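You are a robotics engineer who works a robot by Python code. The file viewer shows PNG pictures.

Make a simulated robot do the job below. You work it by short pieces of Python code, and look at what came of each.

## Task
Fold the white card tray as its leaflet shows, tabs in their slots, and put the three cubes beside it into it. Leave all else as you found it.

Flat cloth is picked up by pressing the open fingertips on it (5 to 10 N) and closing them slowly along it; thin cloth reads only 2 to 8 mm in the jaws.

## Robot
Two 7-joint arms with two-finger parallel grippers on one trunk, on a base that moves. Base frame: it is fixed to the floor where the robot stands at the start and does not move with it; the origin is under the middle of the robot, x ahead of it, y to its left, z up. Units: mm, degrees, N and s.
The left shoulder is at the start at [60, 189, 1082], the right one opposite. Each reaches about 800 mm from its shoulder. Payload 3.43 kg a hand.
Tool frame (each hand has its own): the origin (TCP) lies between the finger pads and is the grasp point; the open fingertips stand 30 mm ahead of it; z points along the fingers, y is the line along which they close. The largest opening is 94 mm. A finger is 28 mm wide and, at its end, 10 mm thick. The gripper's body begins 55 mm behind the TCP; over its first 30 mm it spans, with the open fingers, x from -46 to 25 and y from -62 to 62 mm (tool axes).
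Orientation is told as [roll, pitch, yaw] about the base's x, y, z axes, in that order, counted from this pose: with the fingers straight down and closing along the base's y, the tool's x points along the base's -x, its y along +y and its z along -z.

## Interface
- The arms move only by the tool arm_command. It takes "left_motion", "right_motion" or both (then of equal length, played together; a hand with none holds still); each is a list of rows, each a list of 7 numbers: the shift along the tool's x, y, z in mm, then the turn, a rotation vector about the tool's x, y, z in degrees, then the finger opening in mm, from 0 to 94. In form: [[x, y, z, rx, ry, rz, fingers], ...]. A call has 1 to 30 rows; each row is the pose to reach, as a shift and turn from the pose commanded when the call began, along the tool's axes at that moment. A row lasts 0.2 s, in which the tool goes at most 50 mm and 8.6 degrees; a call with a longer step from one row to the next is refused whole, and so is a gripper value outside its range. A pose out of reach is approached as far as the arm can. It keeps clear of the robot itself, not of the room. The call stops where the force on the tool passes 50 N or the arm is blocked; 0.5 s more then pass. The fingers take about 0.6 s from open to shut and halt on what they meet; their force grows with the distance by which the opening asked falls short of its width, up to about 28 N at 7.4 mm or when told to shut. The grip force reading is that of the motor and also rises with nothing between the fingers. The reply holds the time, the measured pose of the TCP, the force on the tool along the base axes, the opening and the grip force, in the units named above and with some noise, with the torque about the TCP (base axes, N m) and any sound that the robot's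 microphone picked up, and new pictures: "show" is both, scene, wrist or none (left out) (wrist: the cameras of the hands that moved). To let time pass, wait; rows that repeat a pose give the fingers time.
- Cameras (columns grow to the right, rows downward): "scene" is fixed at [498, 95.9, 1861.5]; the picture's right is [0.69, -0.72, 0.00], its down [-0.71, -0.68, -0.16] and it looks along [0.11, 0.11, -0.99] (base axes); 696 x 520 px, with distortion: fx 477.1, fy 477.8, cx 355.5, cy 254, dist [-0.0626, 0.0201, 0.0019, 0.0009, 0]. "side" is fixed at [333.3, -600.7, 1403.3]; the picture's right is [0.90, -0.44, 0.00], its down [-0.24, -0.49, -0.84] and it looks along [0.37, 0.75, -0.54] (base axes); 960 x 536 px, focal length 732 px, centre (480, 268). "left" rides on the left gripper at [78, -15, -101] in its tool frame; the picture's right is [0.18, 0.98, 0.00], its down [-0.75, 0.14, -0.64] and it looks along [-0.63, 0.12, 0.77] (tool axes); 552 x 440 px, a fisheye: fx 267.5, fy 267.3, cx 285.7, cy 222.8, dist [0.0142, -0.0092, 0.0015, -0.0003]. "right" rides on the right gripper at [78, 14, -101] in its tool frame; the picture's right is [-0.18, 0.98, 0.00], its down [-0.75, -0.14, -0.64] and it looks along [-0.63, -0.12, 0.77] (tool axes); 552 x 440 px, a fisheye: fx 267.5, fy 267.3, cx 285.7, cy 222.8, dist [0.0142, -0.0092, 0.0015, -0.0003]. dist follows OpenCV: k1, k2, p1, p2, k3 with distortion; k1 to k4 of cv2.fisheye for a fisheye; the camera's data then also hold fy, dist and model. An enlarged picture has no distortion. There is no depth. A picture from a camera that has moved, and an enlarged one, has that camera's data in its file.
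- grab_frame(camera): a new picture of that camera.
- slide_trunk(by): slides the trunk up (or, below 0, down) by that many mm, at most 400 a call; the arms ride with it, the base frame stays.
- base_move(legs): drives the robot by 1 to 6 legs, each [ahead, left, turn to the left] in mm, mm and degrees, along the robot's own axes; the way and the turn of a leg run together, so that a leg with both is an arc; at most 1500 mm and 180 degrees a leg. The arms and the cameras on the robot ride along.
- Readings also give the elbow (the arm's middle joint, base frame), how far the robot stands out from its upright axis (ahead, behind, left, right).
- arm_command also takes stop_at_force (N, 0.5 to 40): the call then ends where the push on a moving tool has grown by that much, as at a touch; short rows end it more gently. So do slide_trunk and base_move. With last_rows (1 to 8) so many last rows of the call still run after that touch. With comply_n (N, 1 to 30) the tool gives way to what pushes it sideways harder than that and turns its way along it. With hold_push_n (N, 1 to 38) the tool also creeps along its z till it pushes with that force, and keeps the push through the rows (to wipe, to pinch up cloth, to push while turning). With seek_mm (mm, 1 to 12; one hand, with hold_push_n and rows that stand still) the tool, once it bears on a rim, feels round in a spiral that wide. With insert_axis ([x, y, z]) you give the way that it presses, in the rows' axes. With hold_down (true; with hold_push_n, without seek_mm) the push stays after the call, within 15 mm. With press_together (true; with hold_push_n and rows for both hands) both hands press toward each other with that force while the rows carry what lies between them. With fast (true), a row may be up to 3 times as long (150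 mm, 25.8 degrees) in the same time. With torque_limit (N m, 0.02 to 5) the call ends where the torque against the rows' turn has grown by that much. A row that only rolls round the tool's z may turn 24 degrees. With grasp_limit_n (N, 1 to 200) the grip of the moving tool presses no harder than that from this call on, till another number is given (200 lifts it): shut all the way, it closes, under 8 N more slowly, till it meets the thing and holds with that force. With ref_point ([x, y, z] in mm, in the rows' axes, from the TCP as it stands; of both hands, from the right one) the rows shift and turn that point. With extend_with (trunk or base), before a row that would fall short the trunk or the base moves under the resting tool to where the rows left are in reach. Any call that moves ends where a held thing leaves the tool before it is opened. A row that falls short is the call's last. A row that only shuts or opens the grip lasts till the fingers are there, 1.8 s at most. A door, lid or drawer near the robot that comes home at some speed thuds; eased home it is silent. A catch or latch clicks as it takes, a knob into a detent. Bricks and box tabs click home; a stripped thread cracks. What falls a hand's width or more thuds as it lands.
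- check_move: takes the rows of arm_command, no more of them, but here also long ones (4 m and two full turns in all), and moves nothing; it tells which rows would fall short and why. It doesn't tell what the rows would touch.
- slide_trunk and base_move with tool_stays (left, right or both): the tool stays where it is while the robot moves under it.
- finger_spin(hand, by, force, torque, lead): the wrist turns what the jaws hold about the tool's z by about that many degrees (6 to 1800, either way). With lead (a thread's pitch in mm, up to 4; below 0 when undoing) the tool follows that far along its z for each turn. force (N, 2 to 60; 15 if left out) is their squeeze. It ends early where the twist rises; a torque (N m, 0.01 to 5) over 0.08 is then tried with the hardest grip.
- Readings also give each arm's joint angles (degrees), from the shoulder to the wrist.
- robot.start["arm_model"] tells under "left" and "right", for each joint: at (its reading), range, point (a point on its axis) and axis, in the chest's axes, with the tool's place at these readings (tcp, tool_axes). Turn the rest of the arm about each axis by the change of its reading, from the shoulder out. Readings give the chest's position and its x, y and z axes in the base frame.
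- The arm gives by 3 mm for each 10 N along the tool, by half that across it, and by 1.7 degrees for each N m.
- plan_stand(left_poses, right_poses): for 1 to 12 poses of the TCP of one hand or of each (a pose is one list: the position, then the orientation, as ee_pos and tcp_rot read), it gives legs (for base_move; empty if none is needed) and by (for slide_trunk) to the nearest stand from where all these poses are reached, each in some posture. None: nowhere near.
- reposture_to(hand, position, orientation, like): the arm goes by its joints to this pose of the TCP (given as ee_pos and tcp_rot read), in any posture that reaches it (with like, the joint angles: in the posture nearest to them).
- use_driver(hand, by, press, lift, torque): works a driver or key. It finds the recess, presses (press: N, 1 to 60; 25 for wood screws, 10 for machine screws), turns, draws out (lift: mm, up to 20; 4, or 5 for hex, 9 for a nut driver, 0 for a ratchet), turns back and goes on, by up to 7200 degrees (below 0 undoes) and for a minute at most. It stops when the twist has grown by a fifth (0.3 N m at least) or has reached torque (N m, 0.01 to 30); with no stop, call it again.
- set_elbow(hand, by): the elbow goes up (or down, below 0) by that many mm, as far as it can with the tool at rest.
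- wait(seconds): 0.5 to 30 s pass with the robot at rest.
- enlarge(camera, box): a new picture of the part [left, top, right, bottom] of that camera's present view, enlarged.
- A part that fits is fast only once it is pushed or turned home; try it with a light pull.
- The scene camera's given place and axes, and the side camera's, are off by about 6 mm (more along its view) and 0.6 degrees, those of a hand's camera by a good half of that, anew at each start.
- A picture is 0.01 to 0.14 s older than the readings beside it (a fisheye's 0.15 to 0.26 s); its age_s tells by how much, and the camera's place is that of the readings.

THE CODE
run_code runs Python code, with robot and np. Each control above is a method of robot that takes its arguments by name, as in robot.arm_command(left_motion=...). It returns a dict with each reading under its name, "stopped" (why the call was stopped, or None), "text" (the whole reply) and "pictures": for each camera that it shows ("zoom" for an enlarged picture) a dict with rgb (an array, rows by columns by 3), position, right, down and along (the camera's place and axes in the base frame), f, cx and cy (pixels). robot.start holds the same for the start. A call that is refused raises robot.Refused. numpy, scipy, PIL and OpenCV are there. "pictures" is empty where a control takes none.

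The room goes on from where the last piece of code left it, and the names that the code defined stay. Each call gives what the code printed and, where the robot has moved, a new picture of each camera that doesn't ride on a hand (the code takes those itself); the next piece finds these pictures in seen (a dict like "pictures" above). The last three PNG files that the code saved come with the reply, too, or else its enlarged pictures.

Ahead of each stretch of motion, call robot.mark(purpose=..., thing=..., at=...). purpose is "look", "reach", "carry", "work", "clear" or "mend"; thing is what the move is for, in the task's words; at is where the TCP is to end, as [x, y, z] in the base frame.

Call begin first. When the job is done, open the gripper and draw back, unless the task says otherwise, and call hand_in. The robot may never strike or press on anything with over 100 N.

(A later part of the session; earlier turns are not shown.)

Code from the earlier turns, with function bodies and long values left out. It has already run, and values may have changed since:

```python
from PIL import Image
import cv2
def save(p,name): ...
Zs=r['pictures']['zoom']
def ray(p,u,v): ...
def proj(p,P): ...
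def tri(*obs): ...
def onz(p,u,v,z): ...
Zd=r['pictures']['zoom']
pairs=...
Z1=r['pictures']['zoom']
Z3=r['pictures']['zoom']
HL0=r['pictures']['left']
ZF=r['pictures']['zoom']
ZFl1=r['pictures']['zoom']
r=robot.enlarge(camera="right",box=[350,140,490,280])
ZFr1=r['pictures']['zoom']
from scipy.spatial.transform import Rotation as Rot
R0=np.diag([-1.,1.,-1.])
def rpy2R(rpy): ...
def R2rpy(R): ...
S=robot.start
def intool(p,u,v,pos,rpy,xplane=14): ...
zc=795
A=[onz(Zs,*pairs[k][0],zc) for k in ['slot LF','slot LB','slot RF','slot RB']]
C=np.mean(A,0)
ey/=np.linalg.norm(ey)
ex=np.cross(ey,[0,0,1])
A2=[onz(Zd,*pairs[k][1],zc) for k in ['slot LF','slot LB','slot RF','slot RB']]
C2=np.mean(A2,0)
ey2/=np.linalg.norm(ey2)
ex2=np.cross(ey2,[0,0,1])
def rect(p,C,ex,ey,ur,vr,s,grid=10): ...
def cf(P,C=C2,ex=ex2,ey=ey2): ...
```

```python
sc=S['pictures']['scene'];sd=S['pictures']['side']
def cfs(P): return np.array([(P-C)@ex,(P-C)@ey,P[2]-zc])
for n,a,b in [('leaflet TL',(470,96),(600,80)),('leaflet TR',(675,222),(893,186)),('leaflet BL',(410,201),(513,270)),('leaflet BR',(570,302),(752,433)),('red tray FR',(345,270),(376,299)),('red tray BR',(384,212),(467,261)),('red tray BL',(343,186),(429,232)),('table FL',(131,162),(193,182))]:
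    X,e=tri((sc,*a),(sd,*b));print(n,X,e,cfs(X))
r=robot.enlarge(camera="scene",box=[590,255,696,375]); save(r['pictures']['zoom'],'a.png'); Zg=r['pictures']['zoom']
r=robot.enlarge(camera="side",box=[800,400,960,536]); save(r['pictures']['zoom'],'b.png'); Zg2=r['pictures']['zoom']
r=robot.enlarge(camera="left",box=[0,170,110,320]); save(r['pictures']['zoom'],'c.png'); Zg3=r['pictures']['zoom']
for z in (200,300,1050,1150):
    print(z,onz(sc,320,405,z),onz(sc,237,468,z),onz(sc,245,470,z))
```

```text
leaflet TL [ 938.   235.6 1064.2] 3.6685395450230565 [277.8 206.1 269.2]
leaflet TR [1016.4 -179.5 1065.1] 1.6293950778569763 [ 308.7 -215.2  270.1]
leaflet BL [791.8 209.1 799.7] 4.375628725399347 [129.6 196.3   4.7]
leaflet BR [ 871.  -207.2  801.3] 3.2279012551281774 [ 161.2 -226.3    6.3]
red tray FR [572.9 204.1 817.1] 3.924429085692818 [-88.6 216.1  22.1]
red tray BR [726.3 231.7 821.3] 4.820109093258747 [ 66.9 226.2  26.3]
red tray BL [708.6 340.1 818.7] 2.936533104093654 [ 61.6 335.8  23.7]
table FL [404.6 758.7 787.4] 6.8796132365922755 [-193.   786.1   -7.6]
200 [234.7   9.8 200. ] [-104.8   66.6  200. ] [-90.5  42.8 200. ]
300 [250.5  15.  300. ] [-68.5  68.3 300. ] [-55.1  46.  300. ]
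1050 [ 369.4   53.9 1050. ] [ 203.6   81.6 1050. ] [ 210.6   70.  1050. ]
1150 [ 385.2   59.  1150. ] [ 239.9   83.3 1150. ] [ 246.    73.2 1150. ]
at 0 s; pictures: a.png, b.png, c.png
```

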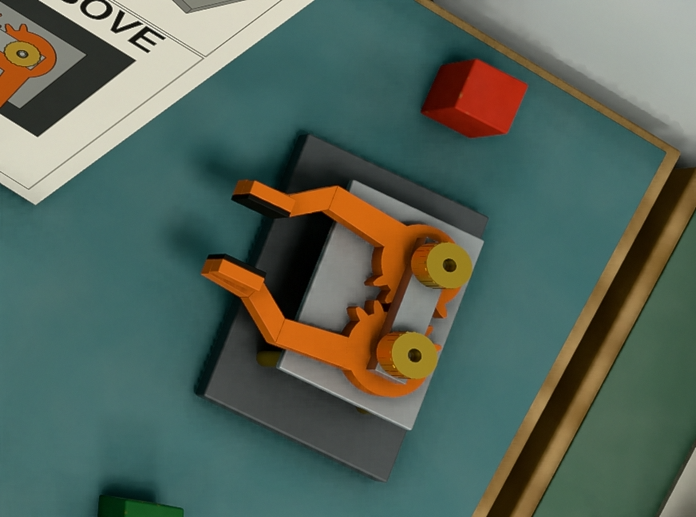

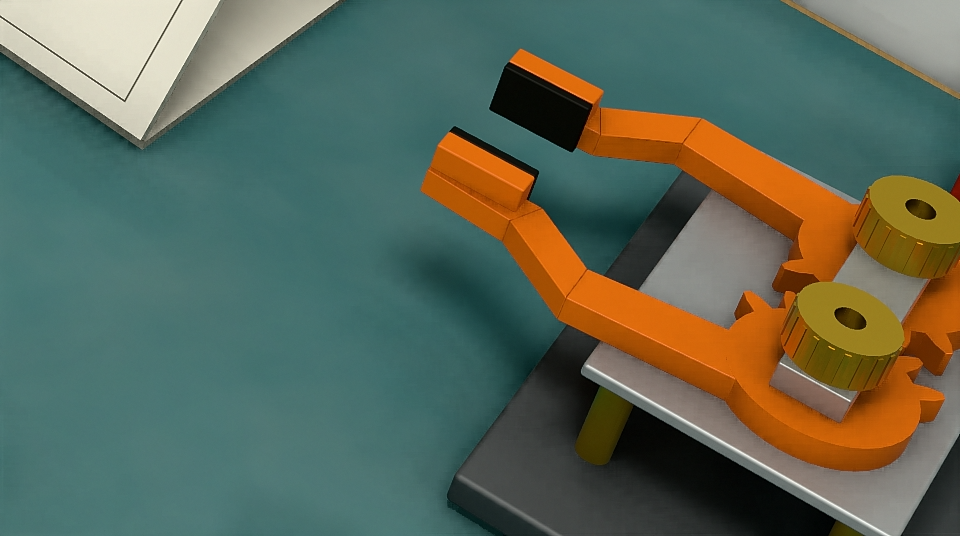

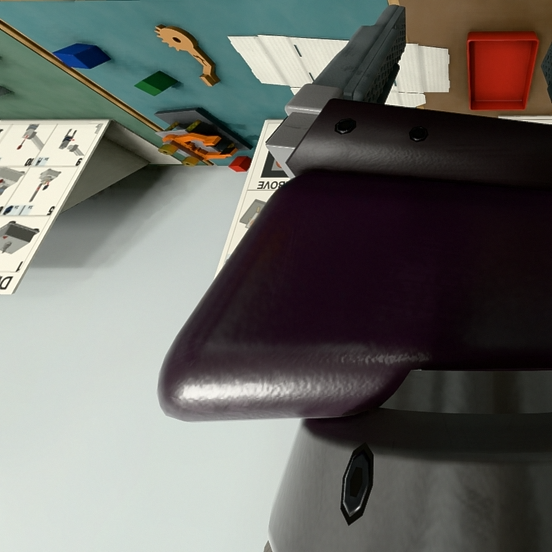

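```python
from scipy.optimize import least_squares
AM=S['arm_model']
def fk(hand,q):
    m=AM[hand];R=np.eye(3);t=np.zeros(3);pts=[]
    for i in range(7):
        p=np.array(m['point'][i]);a=np.array(m['axis'][i]);a=a/np.linalg.norm(a)
        pts.append(R@p+t)
        Ri=Rot.from_rotvec(a*np.radians(q[i]-m['at'][i])).as_matrix()
        t=t+R@(p-Ri@p);R=R@Ri
    return R@np.array(m['tcp'])+t,R@np.array(m['tool_axes']).T,np.array(pts)
def ik(hand,P,R,q0,chest,Rc):
    P=Rc.T@(np.array(P)-chest);R=Rc.T@R
    rg=np.array(AM[hand]['range']);q0=np.clip(q0,rg[:,0]+.01,rg[:,1]-.01)
    def f(q):
        p,r,_=fk(hand,q)
        return np.r_[p-P,3*np.degrees(Rot.from_matrix(r@R.T).as_rotvec()),0.01*(q-q0)]
    s=least_squares(f,q0,bounds=(rg[:,0],rg[:,1]))
    e=f(s.x);return s.x,np.linalg.norm(e[:3]),np.linalg.norm(e[3:6])/3
def Rz(a): return Rot.from_euler('z',a,degrees=True).as_matrix()
def Ry(a): return Rot.from_euler('y',a,degrees=True).as_matrix()
def Rx(a): return Rot.from_euler('x',a,degrees=True).as_matrix()
Rl=rpy2R(S['left_tcp_rot']);pl=np.array(S['left_ee_pos'])
print(proj(ZF,[pl+Rl@np.array(t) for t in [(14,-57,30),(-14,-57,30),(14,47,30)]]))
CC=np.array([682,0,795.]);CY=6.6
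def W(u,v,z): return CC+Rz(CY)@np.array([u,v,z])
def tipP(tip,R,off=(0,0,30)): return W(*tip)-Rz(CY)@R@np.array(off),Rz(CY)@R
tests={'L hold':('left',tipP((-35,0,0),Ry(-30)@R0)),
'R back':('right',tipP((60,0,0),Rz(90)@R0)),'R back2':('right',tipP((20,0,25),Rz(90)@R0)),
'R ear':('right',tipP((75,-115,15),Rz(0)@R0)),'R ear90':('right',tipP((75,-115,15),Rz(90)@R0)),'R earL':('right',tipP((75,115,15),Rz(90)@R0)),
'R side':('right',tipP((0,-140,0),R0)),'R side2':('right',tipP((0,-60,80),R0)),
'L side':('left',tipP((0,140,0),R0)),'L side2':('left',tipP((0,60,80),R0)),'R hold':('right',tipP((-20,0,0),Ry(-30)@R0))}
for bx in (170,220,270):
  for dz in (0,80):
    print('---',bx,dz)
    ch=W(-(682-bx),0,0);ch[2]=1081+dz
    for n,(h,(P,R)) in tests.items():
        q,e1,e2=ik(h,P,R,np.array(S[h+'_joint angles']),ch,Rz(CY));print(n,q,round(e1,1),round(e2,1))
r=robot.enlarge(camera="scene",box=[250,250,350,350]); save(r['pictures']['zoom'],'a.png'); Zh1=r['pictures']['zoom']
r=robot.enlarge(camera="scene",box=[150,360,450,520]); save(r['pictures']['zoom'],'b.png'); Zh2=r['pictures']['zoom']
print(proj(Zh1,[pl+Rl@np.array(t) for t in [(14,-57,30),(-14,-57,30),(14,-62,-55),(-14,-62,-55)]]))
```

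```text
[[480.9 490.1]
 [606.6 462.6]
 [376.8 296.1]]
--- 170 0
L hold [-32.1  45.9   8.9 112.9  49.2 -20.5 -18.8] 0.0 0.0
R back [-20.2  68.7   0.9  56.9   0.   53.6 -69.8] 0.0 0.0
R back2 [-21.8  56.1   6.   71.    0.   47.  -68.3] 0.0 0.0
R ear [-8.  63.1  2.9 62.8  0.  51.4  8. ] 0.0 0.0
R ear90 [ -8.   63.1   2.9  62.8   0.   51.4 -82. ] 0.0 0.0
R earL [-29.9  80.2 -12.3  49.7   0.   55.  -60.1] 11.1 7.4
R side [-6.2 48.3 12.9 84.3  0.  34.5  6.2] 0.0 0.0
R side2 [-15.9  42.3   8.7  82.8   0.   46.3  15.9] 0.0 0.0
L side [-6.1 50.9  7.7 87.7  0.  33.9  6.1] 0.0 0.0
L side2 [-15.9  45.1   2.9  86.3   0.   45.7  15.8] 0.0 0.0
R hold [-30.9  45.7  10.9 108.6  53.1 -18.7 -24.2] 0.0 0.0
--- 170 80
L hold [-32.1  55.7  17.4 101.1  38.5 -25.2  -7.2] 0.0 0.0
R back [-20.2  80.7  -0.2  50.2   0.   49.4 -69.8] 0.0 0.0
R back2 [-21.8  66.5   6.6  66.4   0.   40.5 -68.3] 0.0 0.0
R ear [-8.  74.   2.7 57.5  0.  45.9  8. ] 0.0 0.0
R ear90 [ -8.   74.    2.7  57.5   0.   45.9 -82. ] 0.0 0.0
R earL [-29.9  93.3 -12.3  37.6   0.   55.  -60.1] 11.6 6.4
R side [-6.2 59.8 13.8 78.6  0.  27.8  6.2] 0.0 0.0
R side2 [-15.9  51.1  11.2  80.6   0.   37.2  15.9] 0.0 0.0
L side [-6.1 61.9  9.4 81.5  0.  27.2  6.1] 0.0 0.0
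L side2 [-15.9  53.6   6.   83.8   0.   36.6  15.8] 0.0 0.0
R hold [-30.9  55.5  18.9  96.9  41.1 -22.9 -11.4] 0.0 0.0
--- 220 0
L hold [-37.   39.5  16.5 118.2  44.1 -25.5  -8.1] 0.0 0.0
R back [-22.2  57.    7.6  72.7   0.   42.8 -67.8] 0.0 0.0
R back2 [-24.1  46.6  11.4  83.6   0.   38.4 -66. ] 0.0 0.0
R ear [-8.8 51.8  9.3 77.9  0.  41.   8.8] 0.0 0.0
R ear90 [ -8.8  51.8   9.3  77.9   0.   41.  -81.2] 0.0 0.0
R earL [-32.4  75.5 -12.3  59.8   0.   55.  -57.6] 2.8 2.0
R side [-6.9 40.  18.4 95.3  0.  26.3  6.9] 0.0 0.0
R side2 [-17.7  33.3  13.2  94.5   0.   39.   17.7] 0.0 0.0
L side [-6.9 42.9 12.7 99.   0.  25.5  6.9] 0.0 0.0
L side2 [-17.7  36.5   6.9  98.3   0.   38.3  17.7] 0.0 0.0
R hold [-35.4  38.6  19.2 113.7  46.5 -23.5 -12.4] 0.0 0.0
--- 220 80
L hold [-37.   50.3  25.1 105.7  35.8 -30.8   1.3] 0.0 0.0
R back [-22.2  68.3   7.7  67.1   0.   37.  -67.8] 0.0 0.0
R back2 [-24.1  57.3  12.8  78.9   0.   31.  -66. ] 0.0 0.0
R ear [-8.8 62.6 10.1 73.   0.  34.4  8.8] 0.0 0.0
R ear90 [ -8.8  62.6  10.1  73.    0.   34.4 -81.2] 0.0 0.0
R earL [-32.4  88.6 -12.1  48.1   0.   55.  -57.6] 0.9 0.6
R side [-6.9 52.  20.2 89.2  0.  18.7  6.9] 0.0 0.0
R side2 [-17.7  42.7  16.6  91.7   0.   29.1  17.7] 0.0 0.0
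L side [-6.9 54.4 15.4 92.3  0.  18.   6.9] 0.0 0.0
L side2 [-17.7  45.5  11.   95.3   0.1  28.3  17.7] 0.0 0.0
R hold [-35.4  49.5  27.2 101.6  37.3 -28.5  -2.1] 0.0 0.0
--- 270 0
L hold [-43.2  34.5  22.8 123.   42.9 -30.1   0.4] 0.0 0.0
R back [-24.6  48.   13.1  84.7   0.   34.2 -65.5] 0.0 0.0
R back2 [-26.8  38.7  16.2  94.    0.1  31.1 -63.2] 0.0 0.0
R ear [-9.8 42.7 14.9 90.   0.  32.5  9.8] 0.0 0.0
R ear90 [ -9.8  42.7  14.9  90.    0.   32.5 -80.2] 0.0 0.0
R earL [-35.4  60.9   4.1  65.6   0.1  49.4 -54.7] 0.0 0.0
R side [ -7.9  32.6  23.6 105.    0.   18.8   7.9] 0.0 0.0
R side2 [-20.   25.3  17.2 104.7   0.   32.8  20. ] 0.0 0.0
L side [ -7.9  35.9  17.6 108.8   0.   17.8   7.8] 0.0 0.0
L side2 [-20.   28.9  10.5 108.8   0.1  31.8  20. ] 0.0 0.0
R hold [-41.2  32.9  26.  118.5  44.3 -28.1  -3.6] 0.0 0.0
--- 270 80
L hold [-43.3  46.   31.9 109.6  35.8 -35.8   8.9] 0.0 0.0
R back [-24.6  59.5  14.1  79.    0.1  27.5 -65.5] 0.0 0.0
R back2 [-26.9  49.8  18.4  89.    0.1  22.9 -63.2] 0.0 0.0
R ear [-9.8 53.9 16.5 84.7  0.  24.9  9.8] 0.0 0.0
R ear90 [ -9.8  53.9  16.5  84.7   0.   24.9 -80.2] 0.0 0.0
R earL [-35.4  71.8   4.1  60.5   0.1  43.7 -54.7] 0.0 0.0
R side [-7.9 45.4 26.4 98.   0.  10.3  7.8] 0.0 0.0
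R side2 [-20.   35.4  21.6 101.3   0.1  21.7  20. ] 0.0 0.0
L side [ -7.9  48.1  21.3 101.4   0.1   9.3   7.8] 0.0 0.0
L side2 [-20.   38.6  15.7 105.1   0.1  20.8  20. ] 0.0 0.0
R hold [-41.2  44.7  34.2 105.7  36.5 -33.6   5.6] 0.0 0.0
[[465.6 437.9]
 [521.7 379.2]
 [458.8 450.7]
 [521.  385.5]]
at 0 s; pictures: a.png, b.png
```

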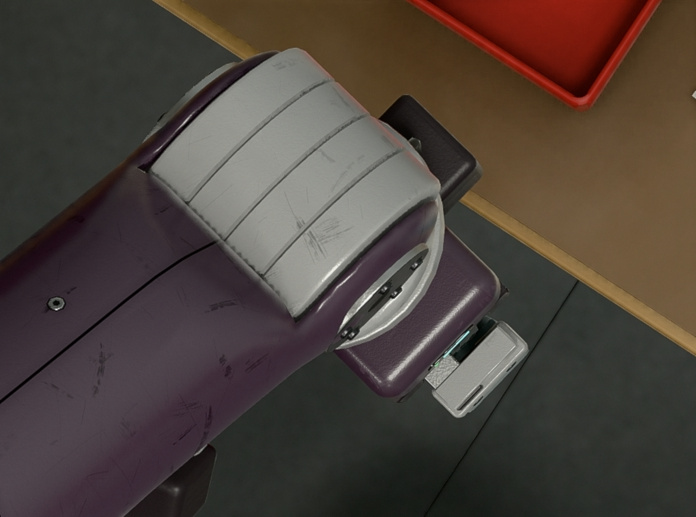

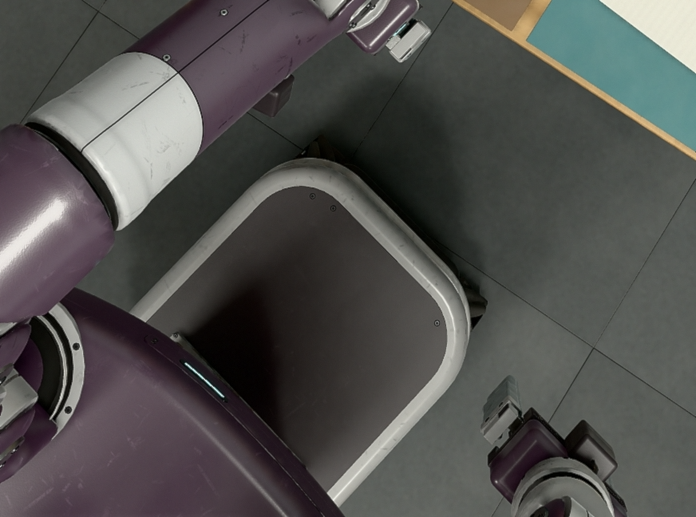

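```python
HLz0=robot.enlarge(camera="left",box=[40,120,280,340])['pictures']['zoom']
robot.mark(purpose="reach",thing="white card tray",at=[570,-185,942])
r=robot.base_move(legs=[[242,-68,6.6]]); print(r['text']); last=r
r=robot.grab_frame(camera="left"); save(r['pictures']['left'],'a.png'); HL1=r['pictures']['left']
r=robot.grab_frame(camera="right"); save(r['pictures']['right'],'b.png'); HR1=r['pictures']['right']
save(HLz0,'c.png')
print(r.keys())
```

```text
time_s: 2.2
left_ee_pos: [688.9, 187.6, 1021.7]
left_tcp_rot: [-0.1, 0.2, 6.3]
left_wrist_force: [-1.1, 0.7, -0.4]
left_torque: [-0.01, 0.05, 0.02]
left_grip_width: 93.9
left_grasp_force: 0.0
left_joint angles: [0.2, 24.4, 0.4, 100.4, 0.0, 54.8, -0.2]
left_elbow: [446.5, 160.4, 1360.5]
right_ee_pos: [573.9, -183.4, 941.3]
right_tcp_rot: [0.1, 0.3, 6.4]
right_wrist_force: [0.9, 0.0, -0.5]
right_torque: [0.0, 0.02, 0.02]
right_grip_width: 93.8
right_grasp_force: 0.1
right_joint angles: [-5.4, 1.2, 21.5, 130.6, 0.0, 26.8, 5.4]
right_elbow: [422.2, -216.8, 1376.1]
trunk travel left (down, up): [-654.0, 336.0]
robot x, y, heading: [244.7, -53.3, 6.2]
stands out: [513.0, 264.0, 256.0, 260.0]
chest position: [249.0, -52.9, 1082.8]
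chest axes: [[0.9937, 0.1121, -0.0022], [-0.1121, 0.9937, 0.0001], [0.0022, 0.0002, 1.0]]
dict_keys(['stopped', 'text', 'taken', 'pictures'])
at 2 s; pictures: scene, side, a.png, b.png, c.png
```

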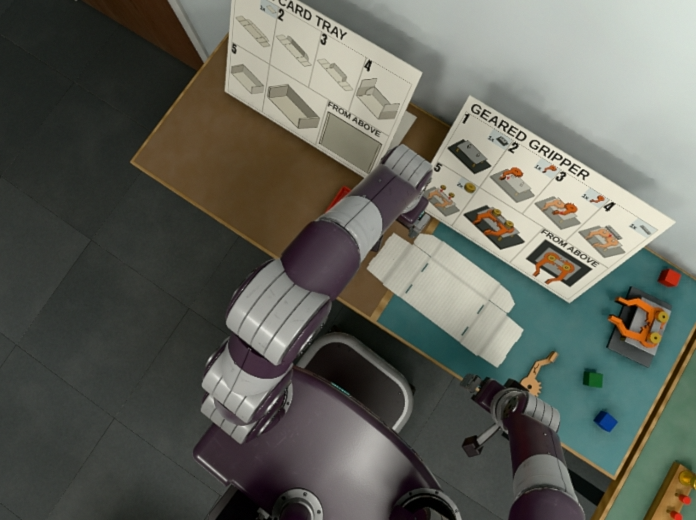

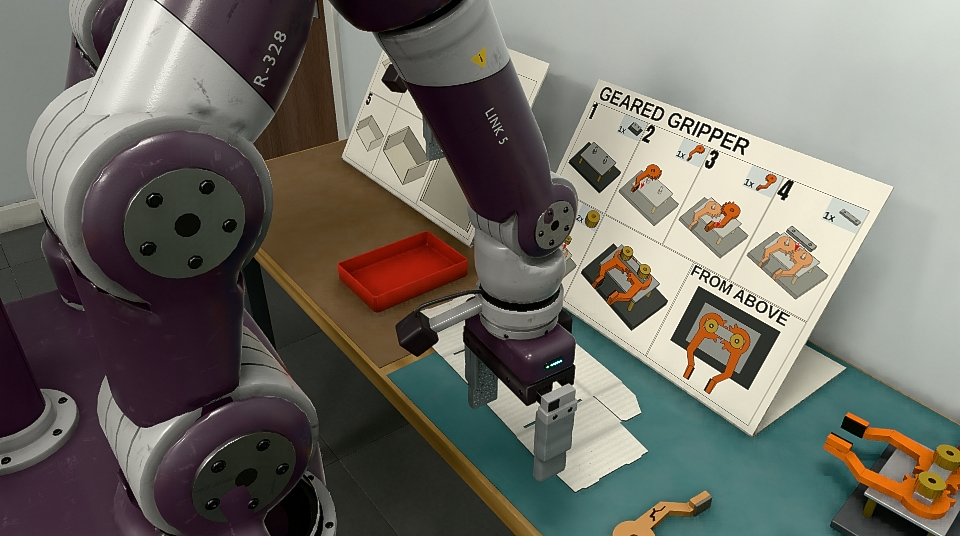

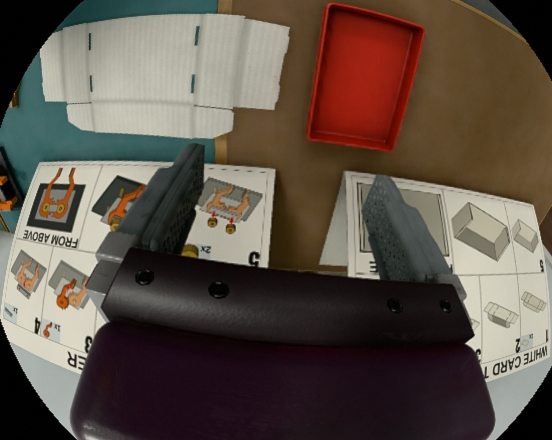

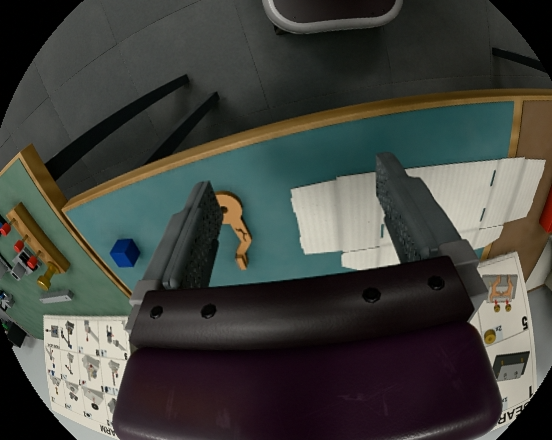

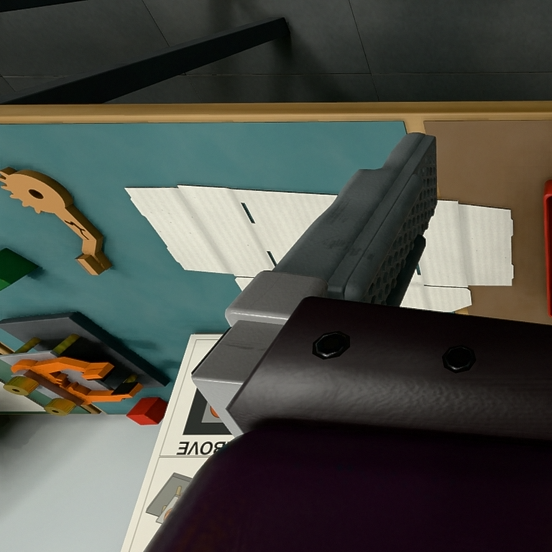

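```python
HLz1=robot.enlarge(camera="left",box=[30,0,300,200])['pictures']['zoom']; save(HLz1,'a.png')
HRz1=robot.enlarge(camera="right",box=[280,130,552,300])['pictures']['zoom']; save(HRz1,'b.png')
ZF2=robot.enlarge(camera="side",box=[390,280,620,490])['pictures']['zoom']; save(ZF2,'c.png')
Rr=rpy2R(last['right_tcp_rot']);pr=np.array(last['right_ee_pos'])
print(proj(ZF2,[pr+Rr@np.array(t) for t in [(14,-57,30),(-14,-57,30),(14,-47,30),(14,47,30),(-14,47,30),(78,14,-101)]]))
S1=last
```

```text
[[567.5 514.6]
 [633.7 480. ]
 [549.9 494.9]
 [401.6 329.2]
 [463.9 301.6]
 [283.  157.8]]
at 2 s; pictures: a.png, b.png, c.png
```

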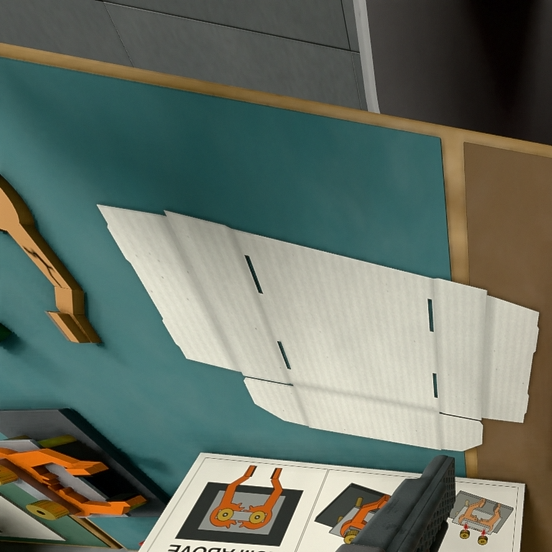

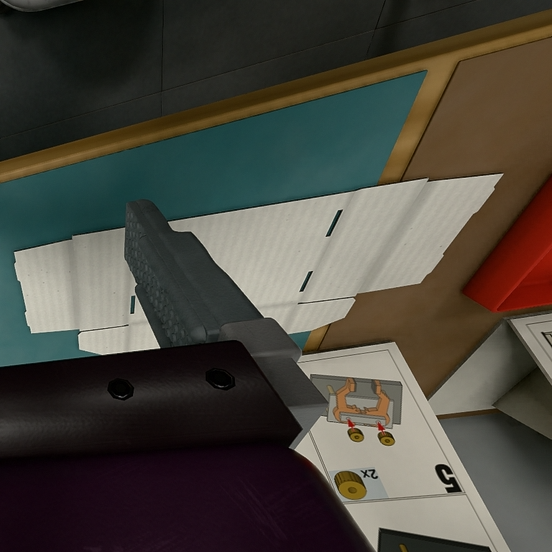

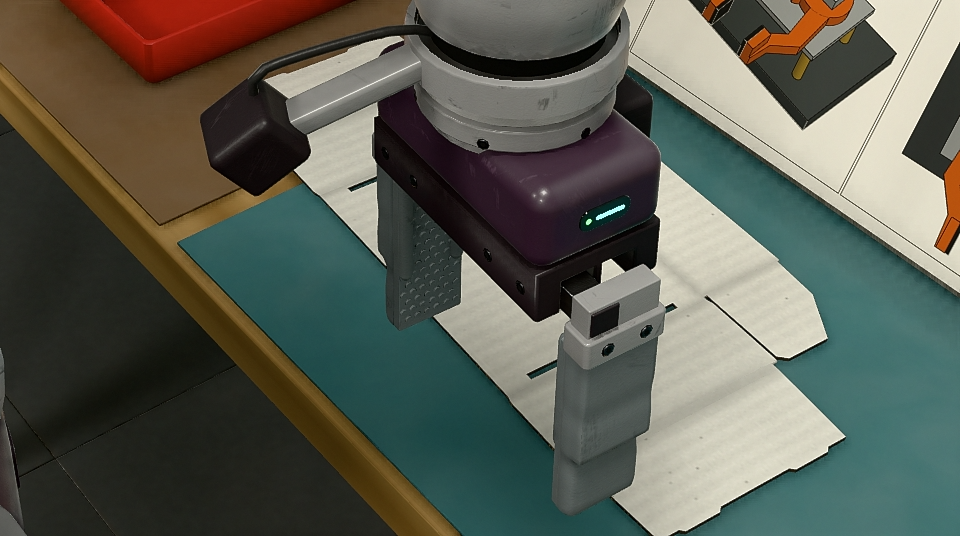

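```python
cardpts={'L flap front':(-51.5,181.5),'L flap back':(51.5,181.5),'R flap front':(-51.5,-181.5),'R flap back':(51.5,-181.5),'L wall front top':(-57.9,131),'R wall front top':(-57.9,-131),'ear R tip':(87,-132.8),'ear L tip':(87,132.8),'back top L':(105,80.5),'back top R':(105,-80.5),'slot LF':(-30.2,78),'slot LB':(30.2,78),'slot RF':(-30.2,-78),'slot RB':(30.2,-78)}
OBS=[]
for k in cardpts:
    OBS.append(('scene',Zs,pairs[k][0],k));OBS.append(('side',Zd,pairs[k][1],k))
for k,uv in {'R flap front':(96.5,205.5),'R flap back':(186,359),'R wall front top':(164,211),'L flap front':(539,312),'L flap back':(523.5,423),'L wall front top':(487,290),'slot RF':(254,274),'slot RB':(284,355),'slot LF':(431,315),'slot LB':(435,385.5)}.items(): OBS.append(('left',HLz1,uv,k))
for k,uv in {'R flap front':(124,188),'R flap back':(184,270),'L flap front':(511,210),'L flap back':(511.5,286),'slot RF':(248,213),'slot RB':(272.5,259)}.items(): OBS.append(('left',HLz0,uv,k))
for k,uv in {'R flap front':(14,251.5),'R flap back':(31,333),'L flap front':(503,174),'L flap back':(421,284),'slot LF':(334.5,223),'slot LB':(307,281),'R wall front top':(72,236.5),'L wall front top':(429,179)}.items(): OBS.append(('right',HRz1,uv,k))
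FIX=[('side',ZF2,(399,330),pr+Rr@np.array([14,47,30.])),('side',ZF2,(461,303),pr+Rr@np.array([-14,47,30.])),('side',ZF,(373,296),pl+Rl@np.array([14,47,30.])),('side',ZF,(538,477),pl+Rl@np.array([0,-56,30.]))]
pr0=np.array(S['right_ee_pos']);Rr0=rpy2R(S['right_tcp_rot'])
FIX+=[('left',ZFl1,(436,119),pl+Rl@np.array([14,-47,30.])),('left',ZFl1,(439,256),pl+Rl@np.array([-14,-47,30.])),('right',ZFr1,(82,121),pr0+Rr0@np.array([14,47,30.])),('right',ZFr1,(79,245),pr0+Rr0@np.array([-14,47,30.])),
('left',HL0,(374.5,177),pl+Rl@np.array([14,47,30.])),('left',HL0,(362,211),pl+Rl@np.array([-14,47,30.])),('right',HR1,(209.5,181),pr+Rr@np.array([14,-47,30.])),('right',HR1,(223,214),pr+Rr@np.array([-14,-47,30.]))]
cams=['scene','side','left','right']
def corr(p,x):
    M=np.array([p['right'],p['down'],p['along']]).T
    q=dict(p);M2=M@Rot.from_rotvec(np.radians(x[3:])).as_matrix()
    q['position']=np.array(p['position'])+M@x[:3];q['right'],q['down'],q['along']=M2.T
    return q
def bundle(zt=None):
    def f(x):
        e=[]
        for c,p,uv,k in OBS+FIX:
            i=cams.index(c);q=corr(p,x[6*i:6*i+6])
            P=x[24:27]+Rz(x[27])@np.array([*cardpts[k],0])*x[28] if isinstance(k,str) else k
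            o,d=ray(q,*uv);e+=list(np.cross(P-o,d)/0.6)
        for i in range(4):
            s=np.array([4,4,7,.4,.4,.4])*(1 if i<2 else .55);e+=list(x[6*i:6*i+6]/s)
        if zt: e.append((x[26]-zt)/0.3)
        return np.array(e)
    s=least_squares(f,np.r_[np.zeros(24),680,0,796,6.6,1]);sd_=np.sqrt(np.diag(np.linalg.inv(s.jac.T@s.jac)))
    print(np.round(s.x[:24].reshape(4,6),2).tolist());print(s.x[24:].round(3).tolist(),sd_[24:].round(3).tolist(),np.sqrt(np.mean(s.fun**2)))
    return s.x
BX=bundle()
```

```text
[[1.01, 2.57, 2.61, -0.45, -0.06, -0.06], [-1.89, -2.67, -1.6, -0.18, 0.25, 0.06], [-2.11, -0.35, 4.24, -0.12, -0.03, 0.26], [-5.07, -1.86, 1.83, 0.14, -0.34, -0.08]]
[676.167, -6.746, 801.214, 6.484, 0.984] [0.462, 0.368, 0.673, 0.071, 0.001] 0.8476775879586368
at 2 s; pictures: none, as the robot has not moved
```

```python
from scipy.interpolate import PchipInterpolator
from scipy.spatial import cKDTree
CC=BX[24:27].copy();CY=BX[27]
def cal(p,c): i=cams.index(c);return corr(p,BX[6*i:6*i+6])
def toC(P): return Rz(-CY)@(np.array(P,float)-CC)
CMD={}
def meas(h,r=None):
    r=r or last;return np.array(r[h+'_ee_pos'],float),rpy2R(r[h+'_tcp_rot'])
def sync(h,w=None):
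    P,R=meas(h);CMD[h]=(P,R,w if w is not None else CMD[h][2])
sync('left',94);sync('right',94)
def pose(pt,R,w,off=(0,0,30)):
    "tool point off at card point pt; R in card axes"
    Rw=Rz(CY)@R;return (W(*pt)-Rw@np.array(off,float),Rw,w)
def ang(A,B): return np.degrees(Rot.from_matrix(A.T@B).magnitude())
def spline(start,wps,n=None,v=36,om=6.5):
    ps=[start]+list(wps)
    d=[max(np.linalg.norm(b[0]-a[0])/v,ang(a[1],b[1])/om,abs(b[2]-a[2])/30,0.3) for a,b in zip(ps,ps[1:])]
    t=np.r_[0,np.cumsum(d)]
    Rm=Rot.from_matrix([p[1] for p in ps]).mean().as_matrix()
    Y=np.array([np.r_[p[0],Rot.from_matrix(Rm.T@p[1]).as_rotvec(),p[2]] for p in ps])
    f=PchipInterpolator(t,Y)
    n=n or int(np.ceil(t[-1]+1.5))
    wts=np.ones(n)
    if n>=4: wts[0]=.55;wts[-1]=.35;wts[-2]=.75
    s=np.cumsum(wts)/wts.sum()*t[-1]
    return [(y[:3],Rm@Rot.from_rotvec(y[3:6]).as_matrix(),float(np.clip(y[6],0,94))) for y in f(s)]
def rows(h,ps):
    P0,R0_,_=CMD[h]
    return [[float(round(x,3)) for x in np.r_[R0_.T@(P-P0),np.degrees(Rot.from_matrix(R0_.T@R).as_rotvec()),w]] for P,R,w in ps]
def status(r=None):
    r=r or last
    for h in ('left','right'):
        P,R=meas(h,r);Rc=Rz(-CY)@R
        print(h,'tip',toC(P+R@[0,0,30]),'rpy',R2rpy(Rc),'F',Rz(-CY)@np.array(r[h+'_wrist_force']),'T',np.round(Rz(-CY)@np.array(r[h+'_torque']),2).tolist(),'w',r[h+'_grip_width'],r[h+'_grasp_force'],'meas-cmd',Rz(-CY)@(P-CMD[h][0]))
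    extra=[l for l in r['text'].split('\n') if not l.startswith(('left_','right_','trunk travel','robot x','stands out','chest'))]
    print('stopped:',r['stopped'],extra)
def go(left=None,right=None,check=False,quiet=False,**kw):
    global last
    a={};pp={'left':left,'right':right}
    n=max(len(p) for p in pp.values() if p)
    for h,p in pp.items():
        if p: pp[h]=list(p)+[p[-1]]*(n-len(p));a[h+'_motion']=rows(h,pp[h])
    if check: r=robot.check_move(**a);print(n,'rows:',r['text']);return r
    last=robot.arm_command(**a,**kw)
    for h,p in pp.items():
        if p:
            if last['stopped']: sync(h,p[-1][2])
            else: CMD[h]=p[-1]
    if not quiet: status()
    return last
def boxpts(x,y,z,s=6):
    g=[np.linspace(a,b,max(2,int(abs(b-a)/s)+1)) for a,b in (x,y,z)]
    G=np.stack(np.meshgrid(*g,indexing='ij'),-1);m=np.zeros(G.shape[:3],bool);m[[0,-1]]=1;m[:,[0,-1]]=1;m[:,:,[0,-1]]=1
    return G[m]
def handpts(h,p):
    P,R,w=p;o=[]
    for s in (1,-1):
        o+=[boxpts((-14,14),(s*w/2,s*(w/2+10)),(3,30),3),boxpts((-14,14),(s*w/2,s*(w/2+16)),(-68,3),4)]
    o+=[boxpts((-25,25),(-50,50),(-98,-55)),boxpts((-46,-25),(-26,26),(-108,-62))]
    cy=-15 if h=='left' else 14
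    o+=[boxpts((62,112),(cy-20,cy+20),(-135,-88)),boxpts((35,70),(cy-8,cy+8),(-140,-108))]
    a=np.radians(np.arange(0,360,10))
    for z in np.arange(-245,-97,6): o.append(np.c_[42*np.cos(a),42*np.sin(a),0*a+z])
    return np.vstack(o)@R.T+P
def armline(h,p):
    ch=np.array(last['chest position']);Rc=np.array(last['chest axes']).T
    q,e1,e2=ik(h,p[0],p[1],np.array(last[h+'_joint angles']),ch,Rc)
    J=fk(h,q)[2]@Rc.T+ch
    return np.vstack([np.linspace(J[i],J[i+1],12) for i in range(1,5)]),q,e1
def clearance(pL,pR):
    a=handpts('left',pL);b=handpts('right',pR)
    la,qa,ea=armline('left',pL);lb,qb,eb=armline('right',pR)
    return 'hands %.0f arms(axis) %.0f Lhand-Rarm %.0f Rhand-Larm %.0f'%(cKDTree(a).query(b)[0].min(),cKDTree(la).query(lb)[0].min(),cKDTree(lb).query(a)[0].min(),cKDTree(la).query(b)[0].min()),qa.round(),qb.round(),round(ea+eb,1)
scc=cal(sc,'scene');sdc=cal(sd,'side')
LF=[tri((scc,*a),(sdc,*b))[0] for a,b in [((470,96),(600,80)),((675,222),(893,186)),((410,201),(513,270)),((570,302),(752,433))]]
print([toC(x) for x in LF])
LFp=np.array([(1-a)*((1-b)*LF[0]+b*LF[1])+a*((1-b)*LF[2]+b*LF[3]) for a in np.linspace(0,1,70) for b in np.linspace(0,1,90)]);LFt=cKDTree(LFp)
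print('red tray',[toC(tri((scc,*a),(sdc,*b))[0]) for a,b in [((345,270),(376,299)),((384,212),(467,261))]])
RH=Rz(45)@Ry(-28)@R0
holdR=lambda z: pose((-30,-28,z),RH,16,(14,0,30))
RB=Ry(2.7)@Rz(-90)@R0   # tool +y along +u
print(RB.round(2).tolist())
wB=45
backL=lambda u,z: pose((u,28,z),RB,wB,(0,wB/2,30))
for u,z in [(108,0),(56,47),(28,38)]:
    print(clearance(backL(u,z),holdR(0)),LFt.query(handpts('left',backL(u,z)))[0].min())
pL=spline(CMD['left'],[pose((95,50,60),Ry(2)@Rz(-78)@R0,wB,(0,wB/2,30)),backL(109,7)])
pR=spline(CMD['right'],[pose((-38,-45,45),Rz(40)@Ry(-25)@R0,16,(14,0,30)),holdR(6)],n=len(pL))
go(pL,pR,check=True)
print(min(LFt.query(handpts('left',p))[0].min() for p in pL))
```

```text
[array([280.2, 203.7, 264.5]), array([ 310.7, -214.2,  266.5]), array([131.8, 192.8,   3.5]), array([ 162.7, -226. ,    6.2])]
red tray [array([-84.3, 212.7,  21.7]), array([ 69.9, 222.6,  25.1])]
[[-0.0, 1.0, -0.05], [1.0, 0.0, 0.0], [0.0, -0.05, -1.0]]
('hands 62 arms(axis) 193 Lhand-Rarm 190 Rhand-Larm 167', array([-19.,  57.,   3.,  78.,   1.,  44., -72.]), array([-18.,  28.,  29., 117., -33., -23.,   6.]), np.float64(0.0)) 24.692369083997793
('hands 34 arms(axis) 181 Lhand-Rarm 139 Rhand-Larm 159', array([-21.,  43.,   6.,  92.,   1.,  41., -70.]), array([-18.,  28.,  29., 117., -33., -23.,   6.]), np.float64(0.0)) 87.53236114262413
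('hands 13 arms(axis) 170 Lhand-Rarm 122 Rhand-Larm 137', array([-23.,  40.,   9.,  98.,   2.,  35., -69.]), array([-18.,  28.,  29., 117., -33., -23.,   6.]), np.float64(0.0)) 109.80856045475267
16 rows: every row is in reach
24.039686972403306
at 2 s; pictures: scene, side
```

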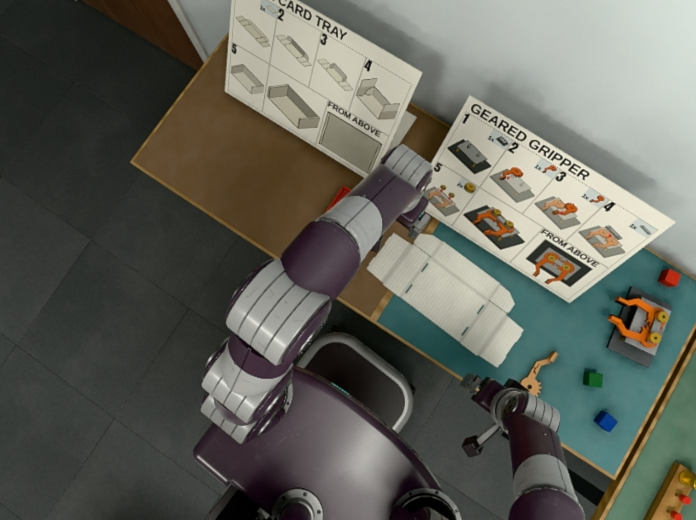

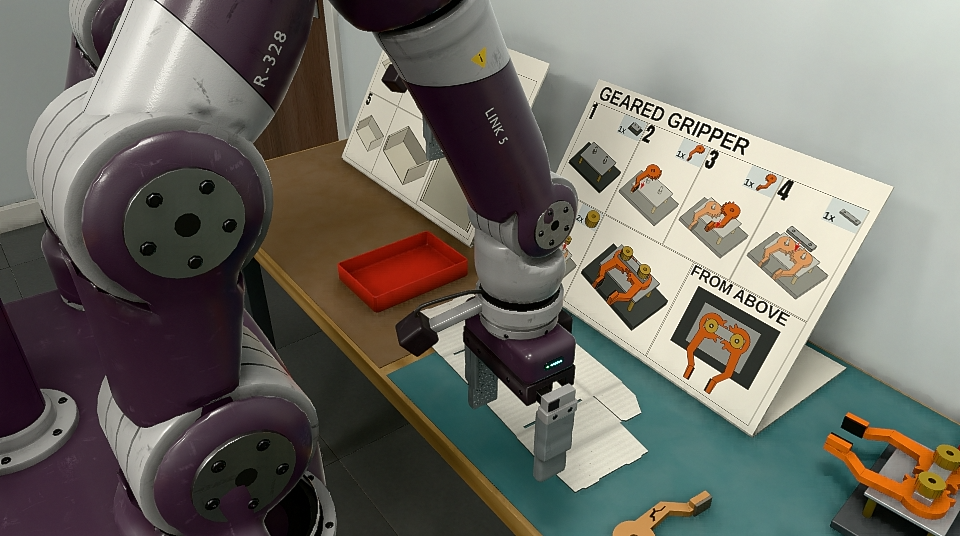

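```python
for yaw,pit,u,v,vl in [(45,-32,-30,-32,34),(60,-32,-25,-32,30),(75,-32,-20,-32,28),(60,-35,-25,-30,30),(90,-30,-15,-32,28)]:
    RH=Rz(yaw)@Ry(pit)@R0
    h=pose((u,v,0),RH,20,(14,0,30))
    print(yaw,pit,u,v,vl,clearance(pose((28,vl,38),RB,wB,(0,wB/2,30)),h), 'cam low',toC(h[0]+h[1]@[112,14,-88]))
```

```text
45 -32 -30 -32 34 ('hands 27 arms(axis) 188 Lhand-Rarm 141 Rhand-Larm 157', array([-22.,  39.,   9.,  99.,   2.,  35., -69.]), array([-16.,  26.,  34., 117., -32., -29.,   3.]), np.float64(0.0)) cam low [-142.9 -125.1   48.1]
60 -32 -25 -32 30 ('hands 26 arms(axis) 190 Lhand-Rarm 135 Rhand-Larm 152', array([-23.,  40.,   9.,  98.,   2.,  35., -69.]), array([-11.,  33.,  23., 119., -55., -29.,   7.]), np.float64(0.0)) cam low [-109.9 -151.1   48.1]
75 -32 -20 -32 28 ('hands 22 arms(axis) 186 Lhand-Rarm 131 Rhand-Larm 147', array([-23.,  40.,   9.,  98.,   2.,  35., -69.]), array([ -8.,  40.,  14., 118., -81., -30.,  16.]), np.float64(0.0)) cam low [ -71.2 -169.1   48.1]
60 -35 -25 -30 30 ('hands 28 arms(axis) 197 Lhand-Rarm 143 Rhand-Larm 161', array([-23.,  40.,   9.,  98.,   2.,  35., -69.]), array([-10.,  33.,  26., 118., -54., -33.,   4.]), np.float64(0.0)) cam low [-111.1 -151.1   40.4]
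90 -30 -15 -32 28 ('hands 18 arms(axis) 173 Lhand-Rarm 124 Rhand-Larm 136', array([-23.,  40.,   9.,  98.,   2.,  35., -69.]), array([  -8.,   44.,    9.,  113., -107.,  -31.,   29.]), np.float64(0.0)) cam low [ -29.  -175.9   53.2]
at 2 s; pictures: none, as the robot has not moved
```

```python
RH=Rz(50)@Ry(-32)@R0
holdR=lambda z: pose((-26,-32,z),RH,20,(14,0,30))
backL=lambda u,z: pose((u,32,z),RB,wB,(0,wB/2,30))
pL=spline(CMD['left'],[pose((95,52,60),Ry(2)@Rz(-78)@R0,wB,(0,wB/2,30)),backL(108,5)])
pR=spline(CMD['right'],[pose((-36,-48,45),Rz(44)@Ry(-28)@R0,20,(14,0,30)),holdR(4)],n=len(pL))
robot.mark(purpose="reach",thing="white card tray: floor and back wall",at=pL[-1][0].tolist())
go(pL,pR)
def snap(cam,box=None,name='a.png'):
    p=robot.enlarge(camera=cam,box=box)['pictures']['zoom'] if box else robot.grab_frame(camera=cam)['pictures'][cam]
    save(p,name);return cal(p,cam)
pa=snap('left',None,'a.png');pb=snap('right',None,'b.png');pc=snap('left',[220,110,360,250],'c.png')
print(last['left_joint angles'],last['right_joint angles'],last['chest position'])
```

```text
left tip [84.3 31.6  7.5] rpy [ -2.6  -0.1 -90. ] F [-0.3 -0.2  0.7] T [0.0, 0.01, -0.02] w 45.1 0.0 meas-cmd [-1.3 -0.3  1.5]
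right tip [-20.3 -23.1  12.8] rpy [ -0.  -32.   49.9] F [-0.5  0.4  0.4] T [0.04, 0.01, 0.0] w 19.1 0.1 meas-cmd [-2.  -0.1  1.4]
stopped: None ['time_s: 6.5', "left joints allow a turn about the tool's z of: [100.0, -240.0]", "right joints allow a turn about the tool's z of: [350.0, -60.0]"]
[-18.6, 58.2, -2.1, 82.5, 1.3, 43.8, -72.2] [-14.4, -15.6, 92.4, 74.7, 85.1, 18.0, -116.2] [248.5, -54.3, 1080.4]
at 7 s; pictures: scene, side, a.png, b.png, c.png
```

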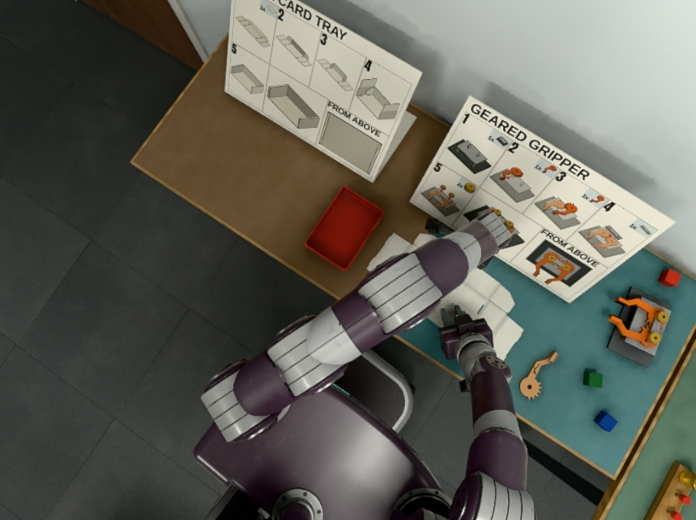

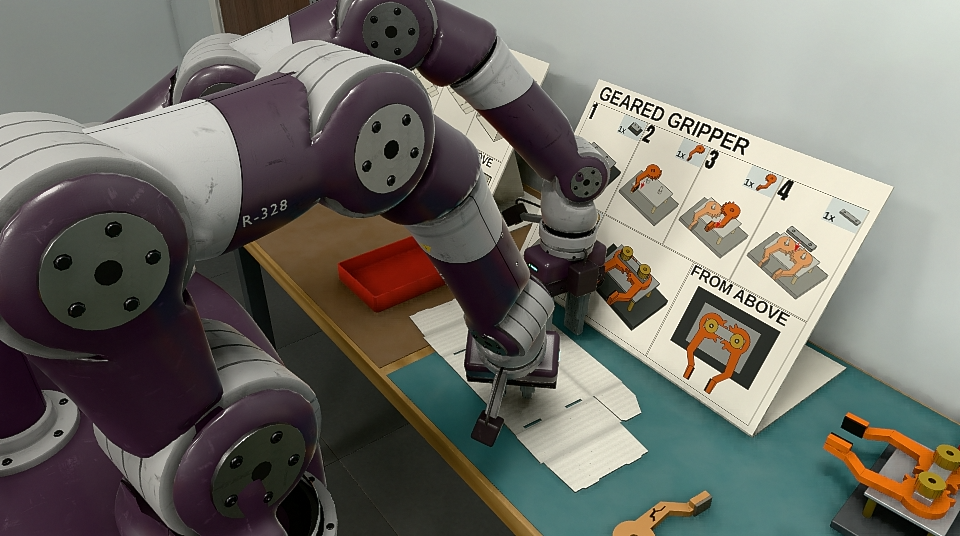

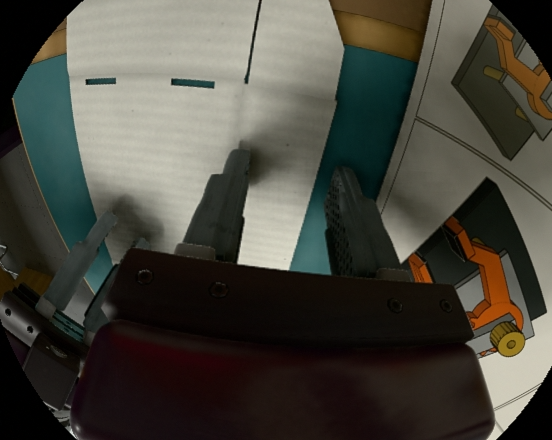

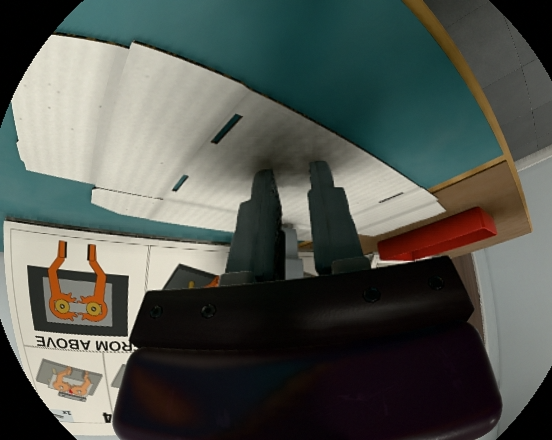

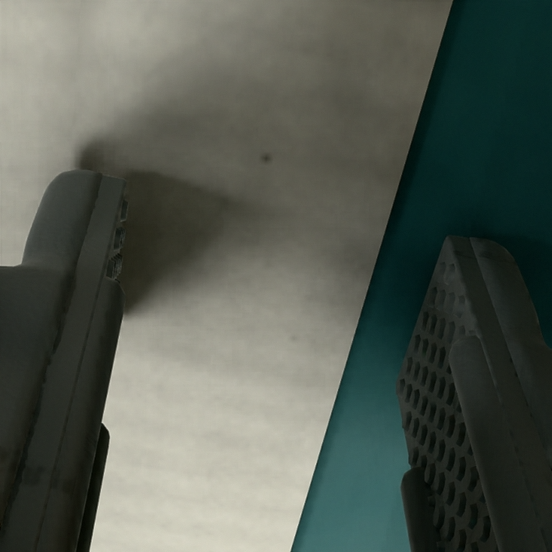

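```python
for n,p,uv in [('slot LF',pa,(101,82)),('slot LB',pa,(192.5,83)),('edge',pc,(453,0)),('edge',pc,(372,276)),('edge',pc,(291,551)),('slot RF',pb,(226.5,129)),('slot RB',pb,(180,183))]:
    print(n,toC(onz(p,*uv,CC[2])))
P,R=meas('left');print(proj(pc,[P+R@np.array(t) for t in [(14,22.5,30),(-14,22.5,30),(14,-22.5,30),(14,32.5,30),(14,-32.5,30)]]))
sync('left');sync('right')
def shifted(h,d,n=1,w=None,hold=0):
    P,R,w0=CMD[h];d=Rz(CY)@np.array(d,float)
    o=[(P+d*(i+1)/n,R,w0 if w is None else w) for i in range(n)]
    return o+[o[-1]]*hold
p=shifted('right',(0,0,-8.5),5,hold=2)
robot.mark(purpose="work",thing="white card tray: hold the floor down",at=p[-1][0].tolist())
go(right=p)
```

```text
slot LF [-34.6  74.9   0. ]
slot LB [25.2 75.6  0. ]
edge [100.   74.5   0. ]
edge [100.2  32.8   0. ]
edge [100.4 -30.6   0. ]
slot RF [-27.5 -71.4   0. ]
slot RB [ 33.9 -71.4   0. ]
[[440.9 230.6]
 [388.9 384.1]
 [130.4 177.1]
 [506.7 241.9]
 [ 58.  164.6]]
left tip [83.9 31.6  7.7] rpy [ -2.5  -0.1 -89.8] F [-0.4 -0.2  0.5] T [-0.02, 0.0, -0.04] w 45.1 0.1 meas-cmd [-0.4 -0.1  0.2]
right tip [-19.9 -21.4   9.4] rpy [ -0.1 -32.3  50. ] F [-1.5 -0.6 16.7] T [0.09, -0.04, 0.0] w 19.1 0.1 meas-cmd [0.3 1.6 5. ]
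stopped: None ['time_s: 8.0', "right joints allow a turn about the tool's z of: [350.0, -50.0]"]
at 8 s; pictures: scene, side
```

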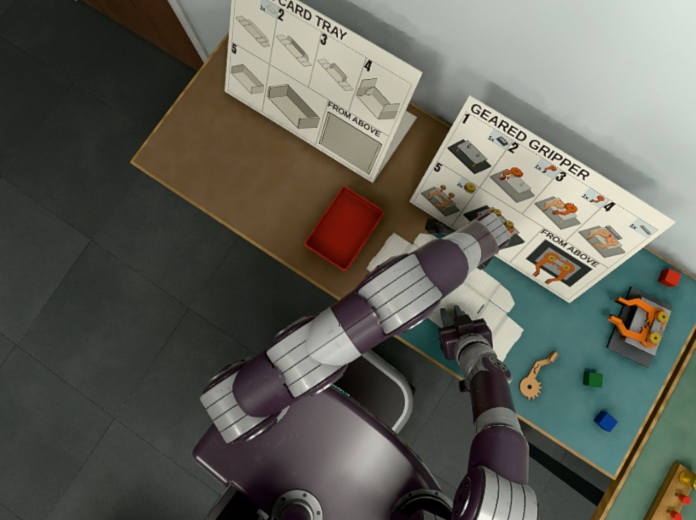

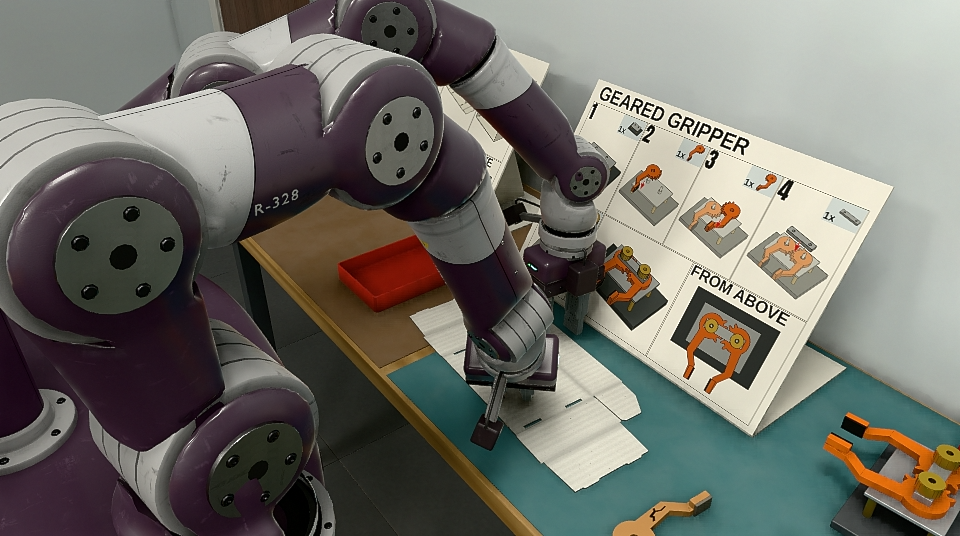

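```python
p=shifted('left',(-4,0,-6.6),4,hold=3)
robot.mark(purpose="reach",thing="white card tray: edge of the back wall",at=p[-1][0].tolist())
go(left=p)
pc=snap('left',[220,110,360,250],'c.png')
```

```text
left tip [80.7 31.8  2. ] rpy [ -2.3  -0.2 -89.8] F [ 0.6 -0.7  3.7] T [0.04, -0.11, -0.02] w 45.2 0.0 meas-cmd [0.2 0.2 1.1]
right tip [-19.9 -21.3   9.4] rpy [ -0.1 -32.3  50. ] F [-1.7 -0.5 14.9] T [0.07, 0.0, -0.01] w 19.1 0.1 meas-cmd [0.3 1.7 5. ]
stopped: None ['time_s: 9.5', "left joints allow a turn about the tool's z of: [100.0, -240.0]"]
at 10 s; pictures: scene, side, c.png
```

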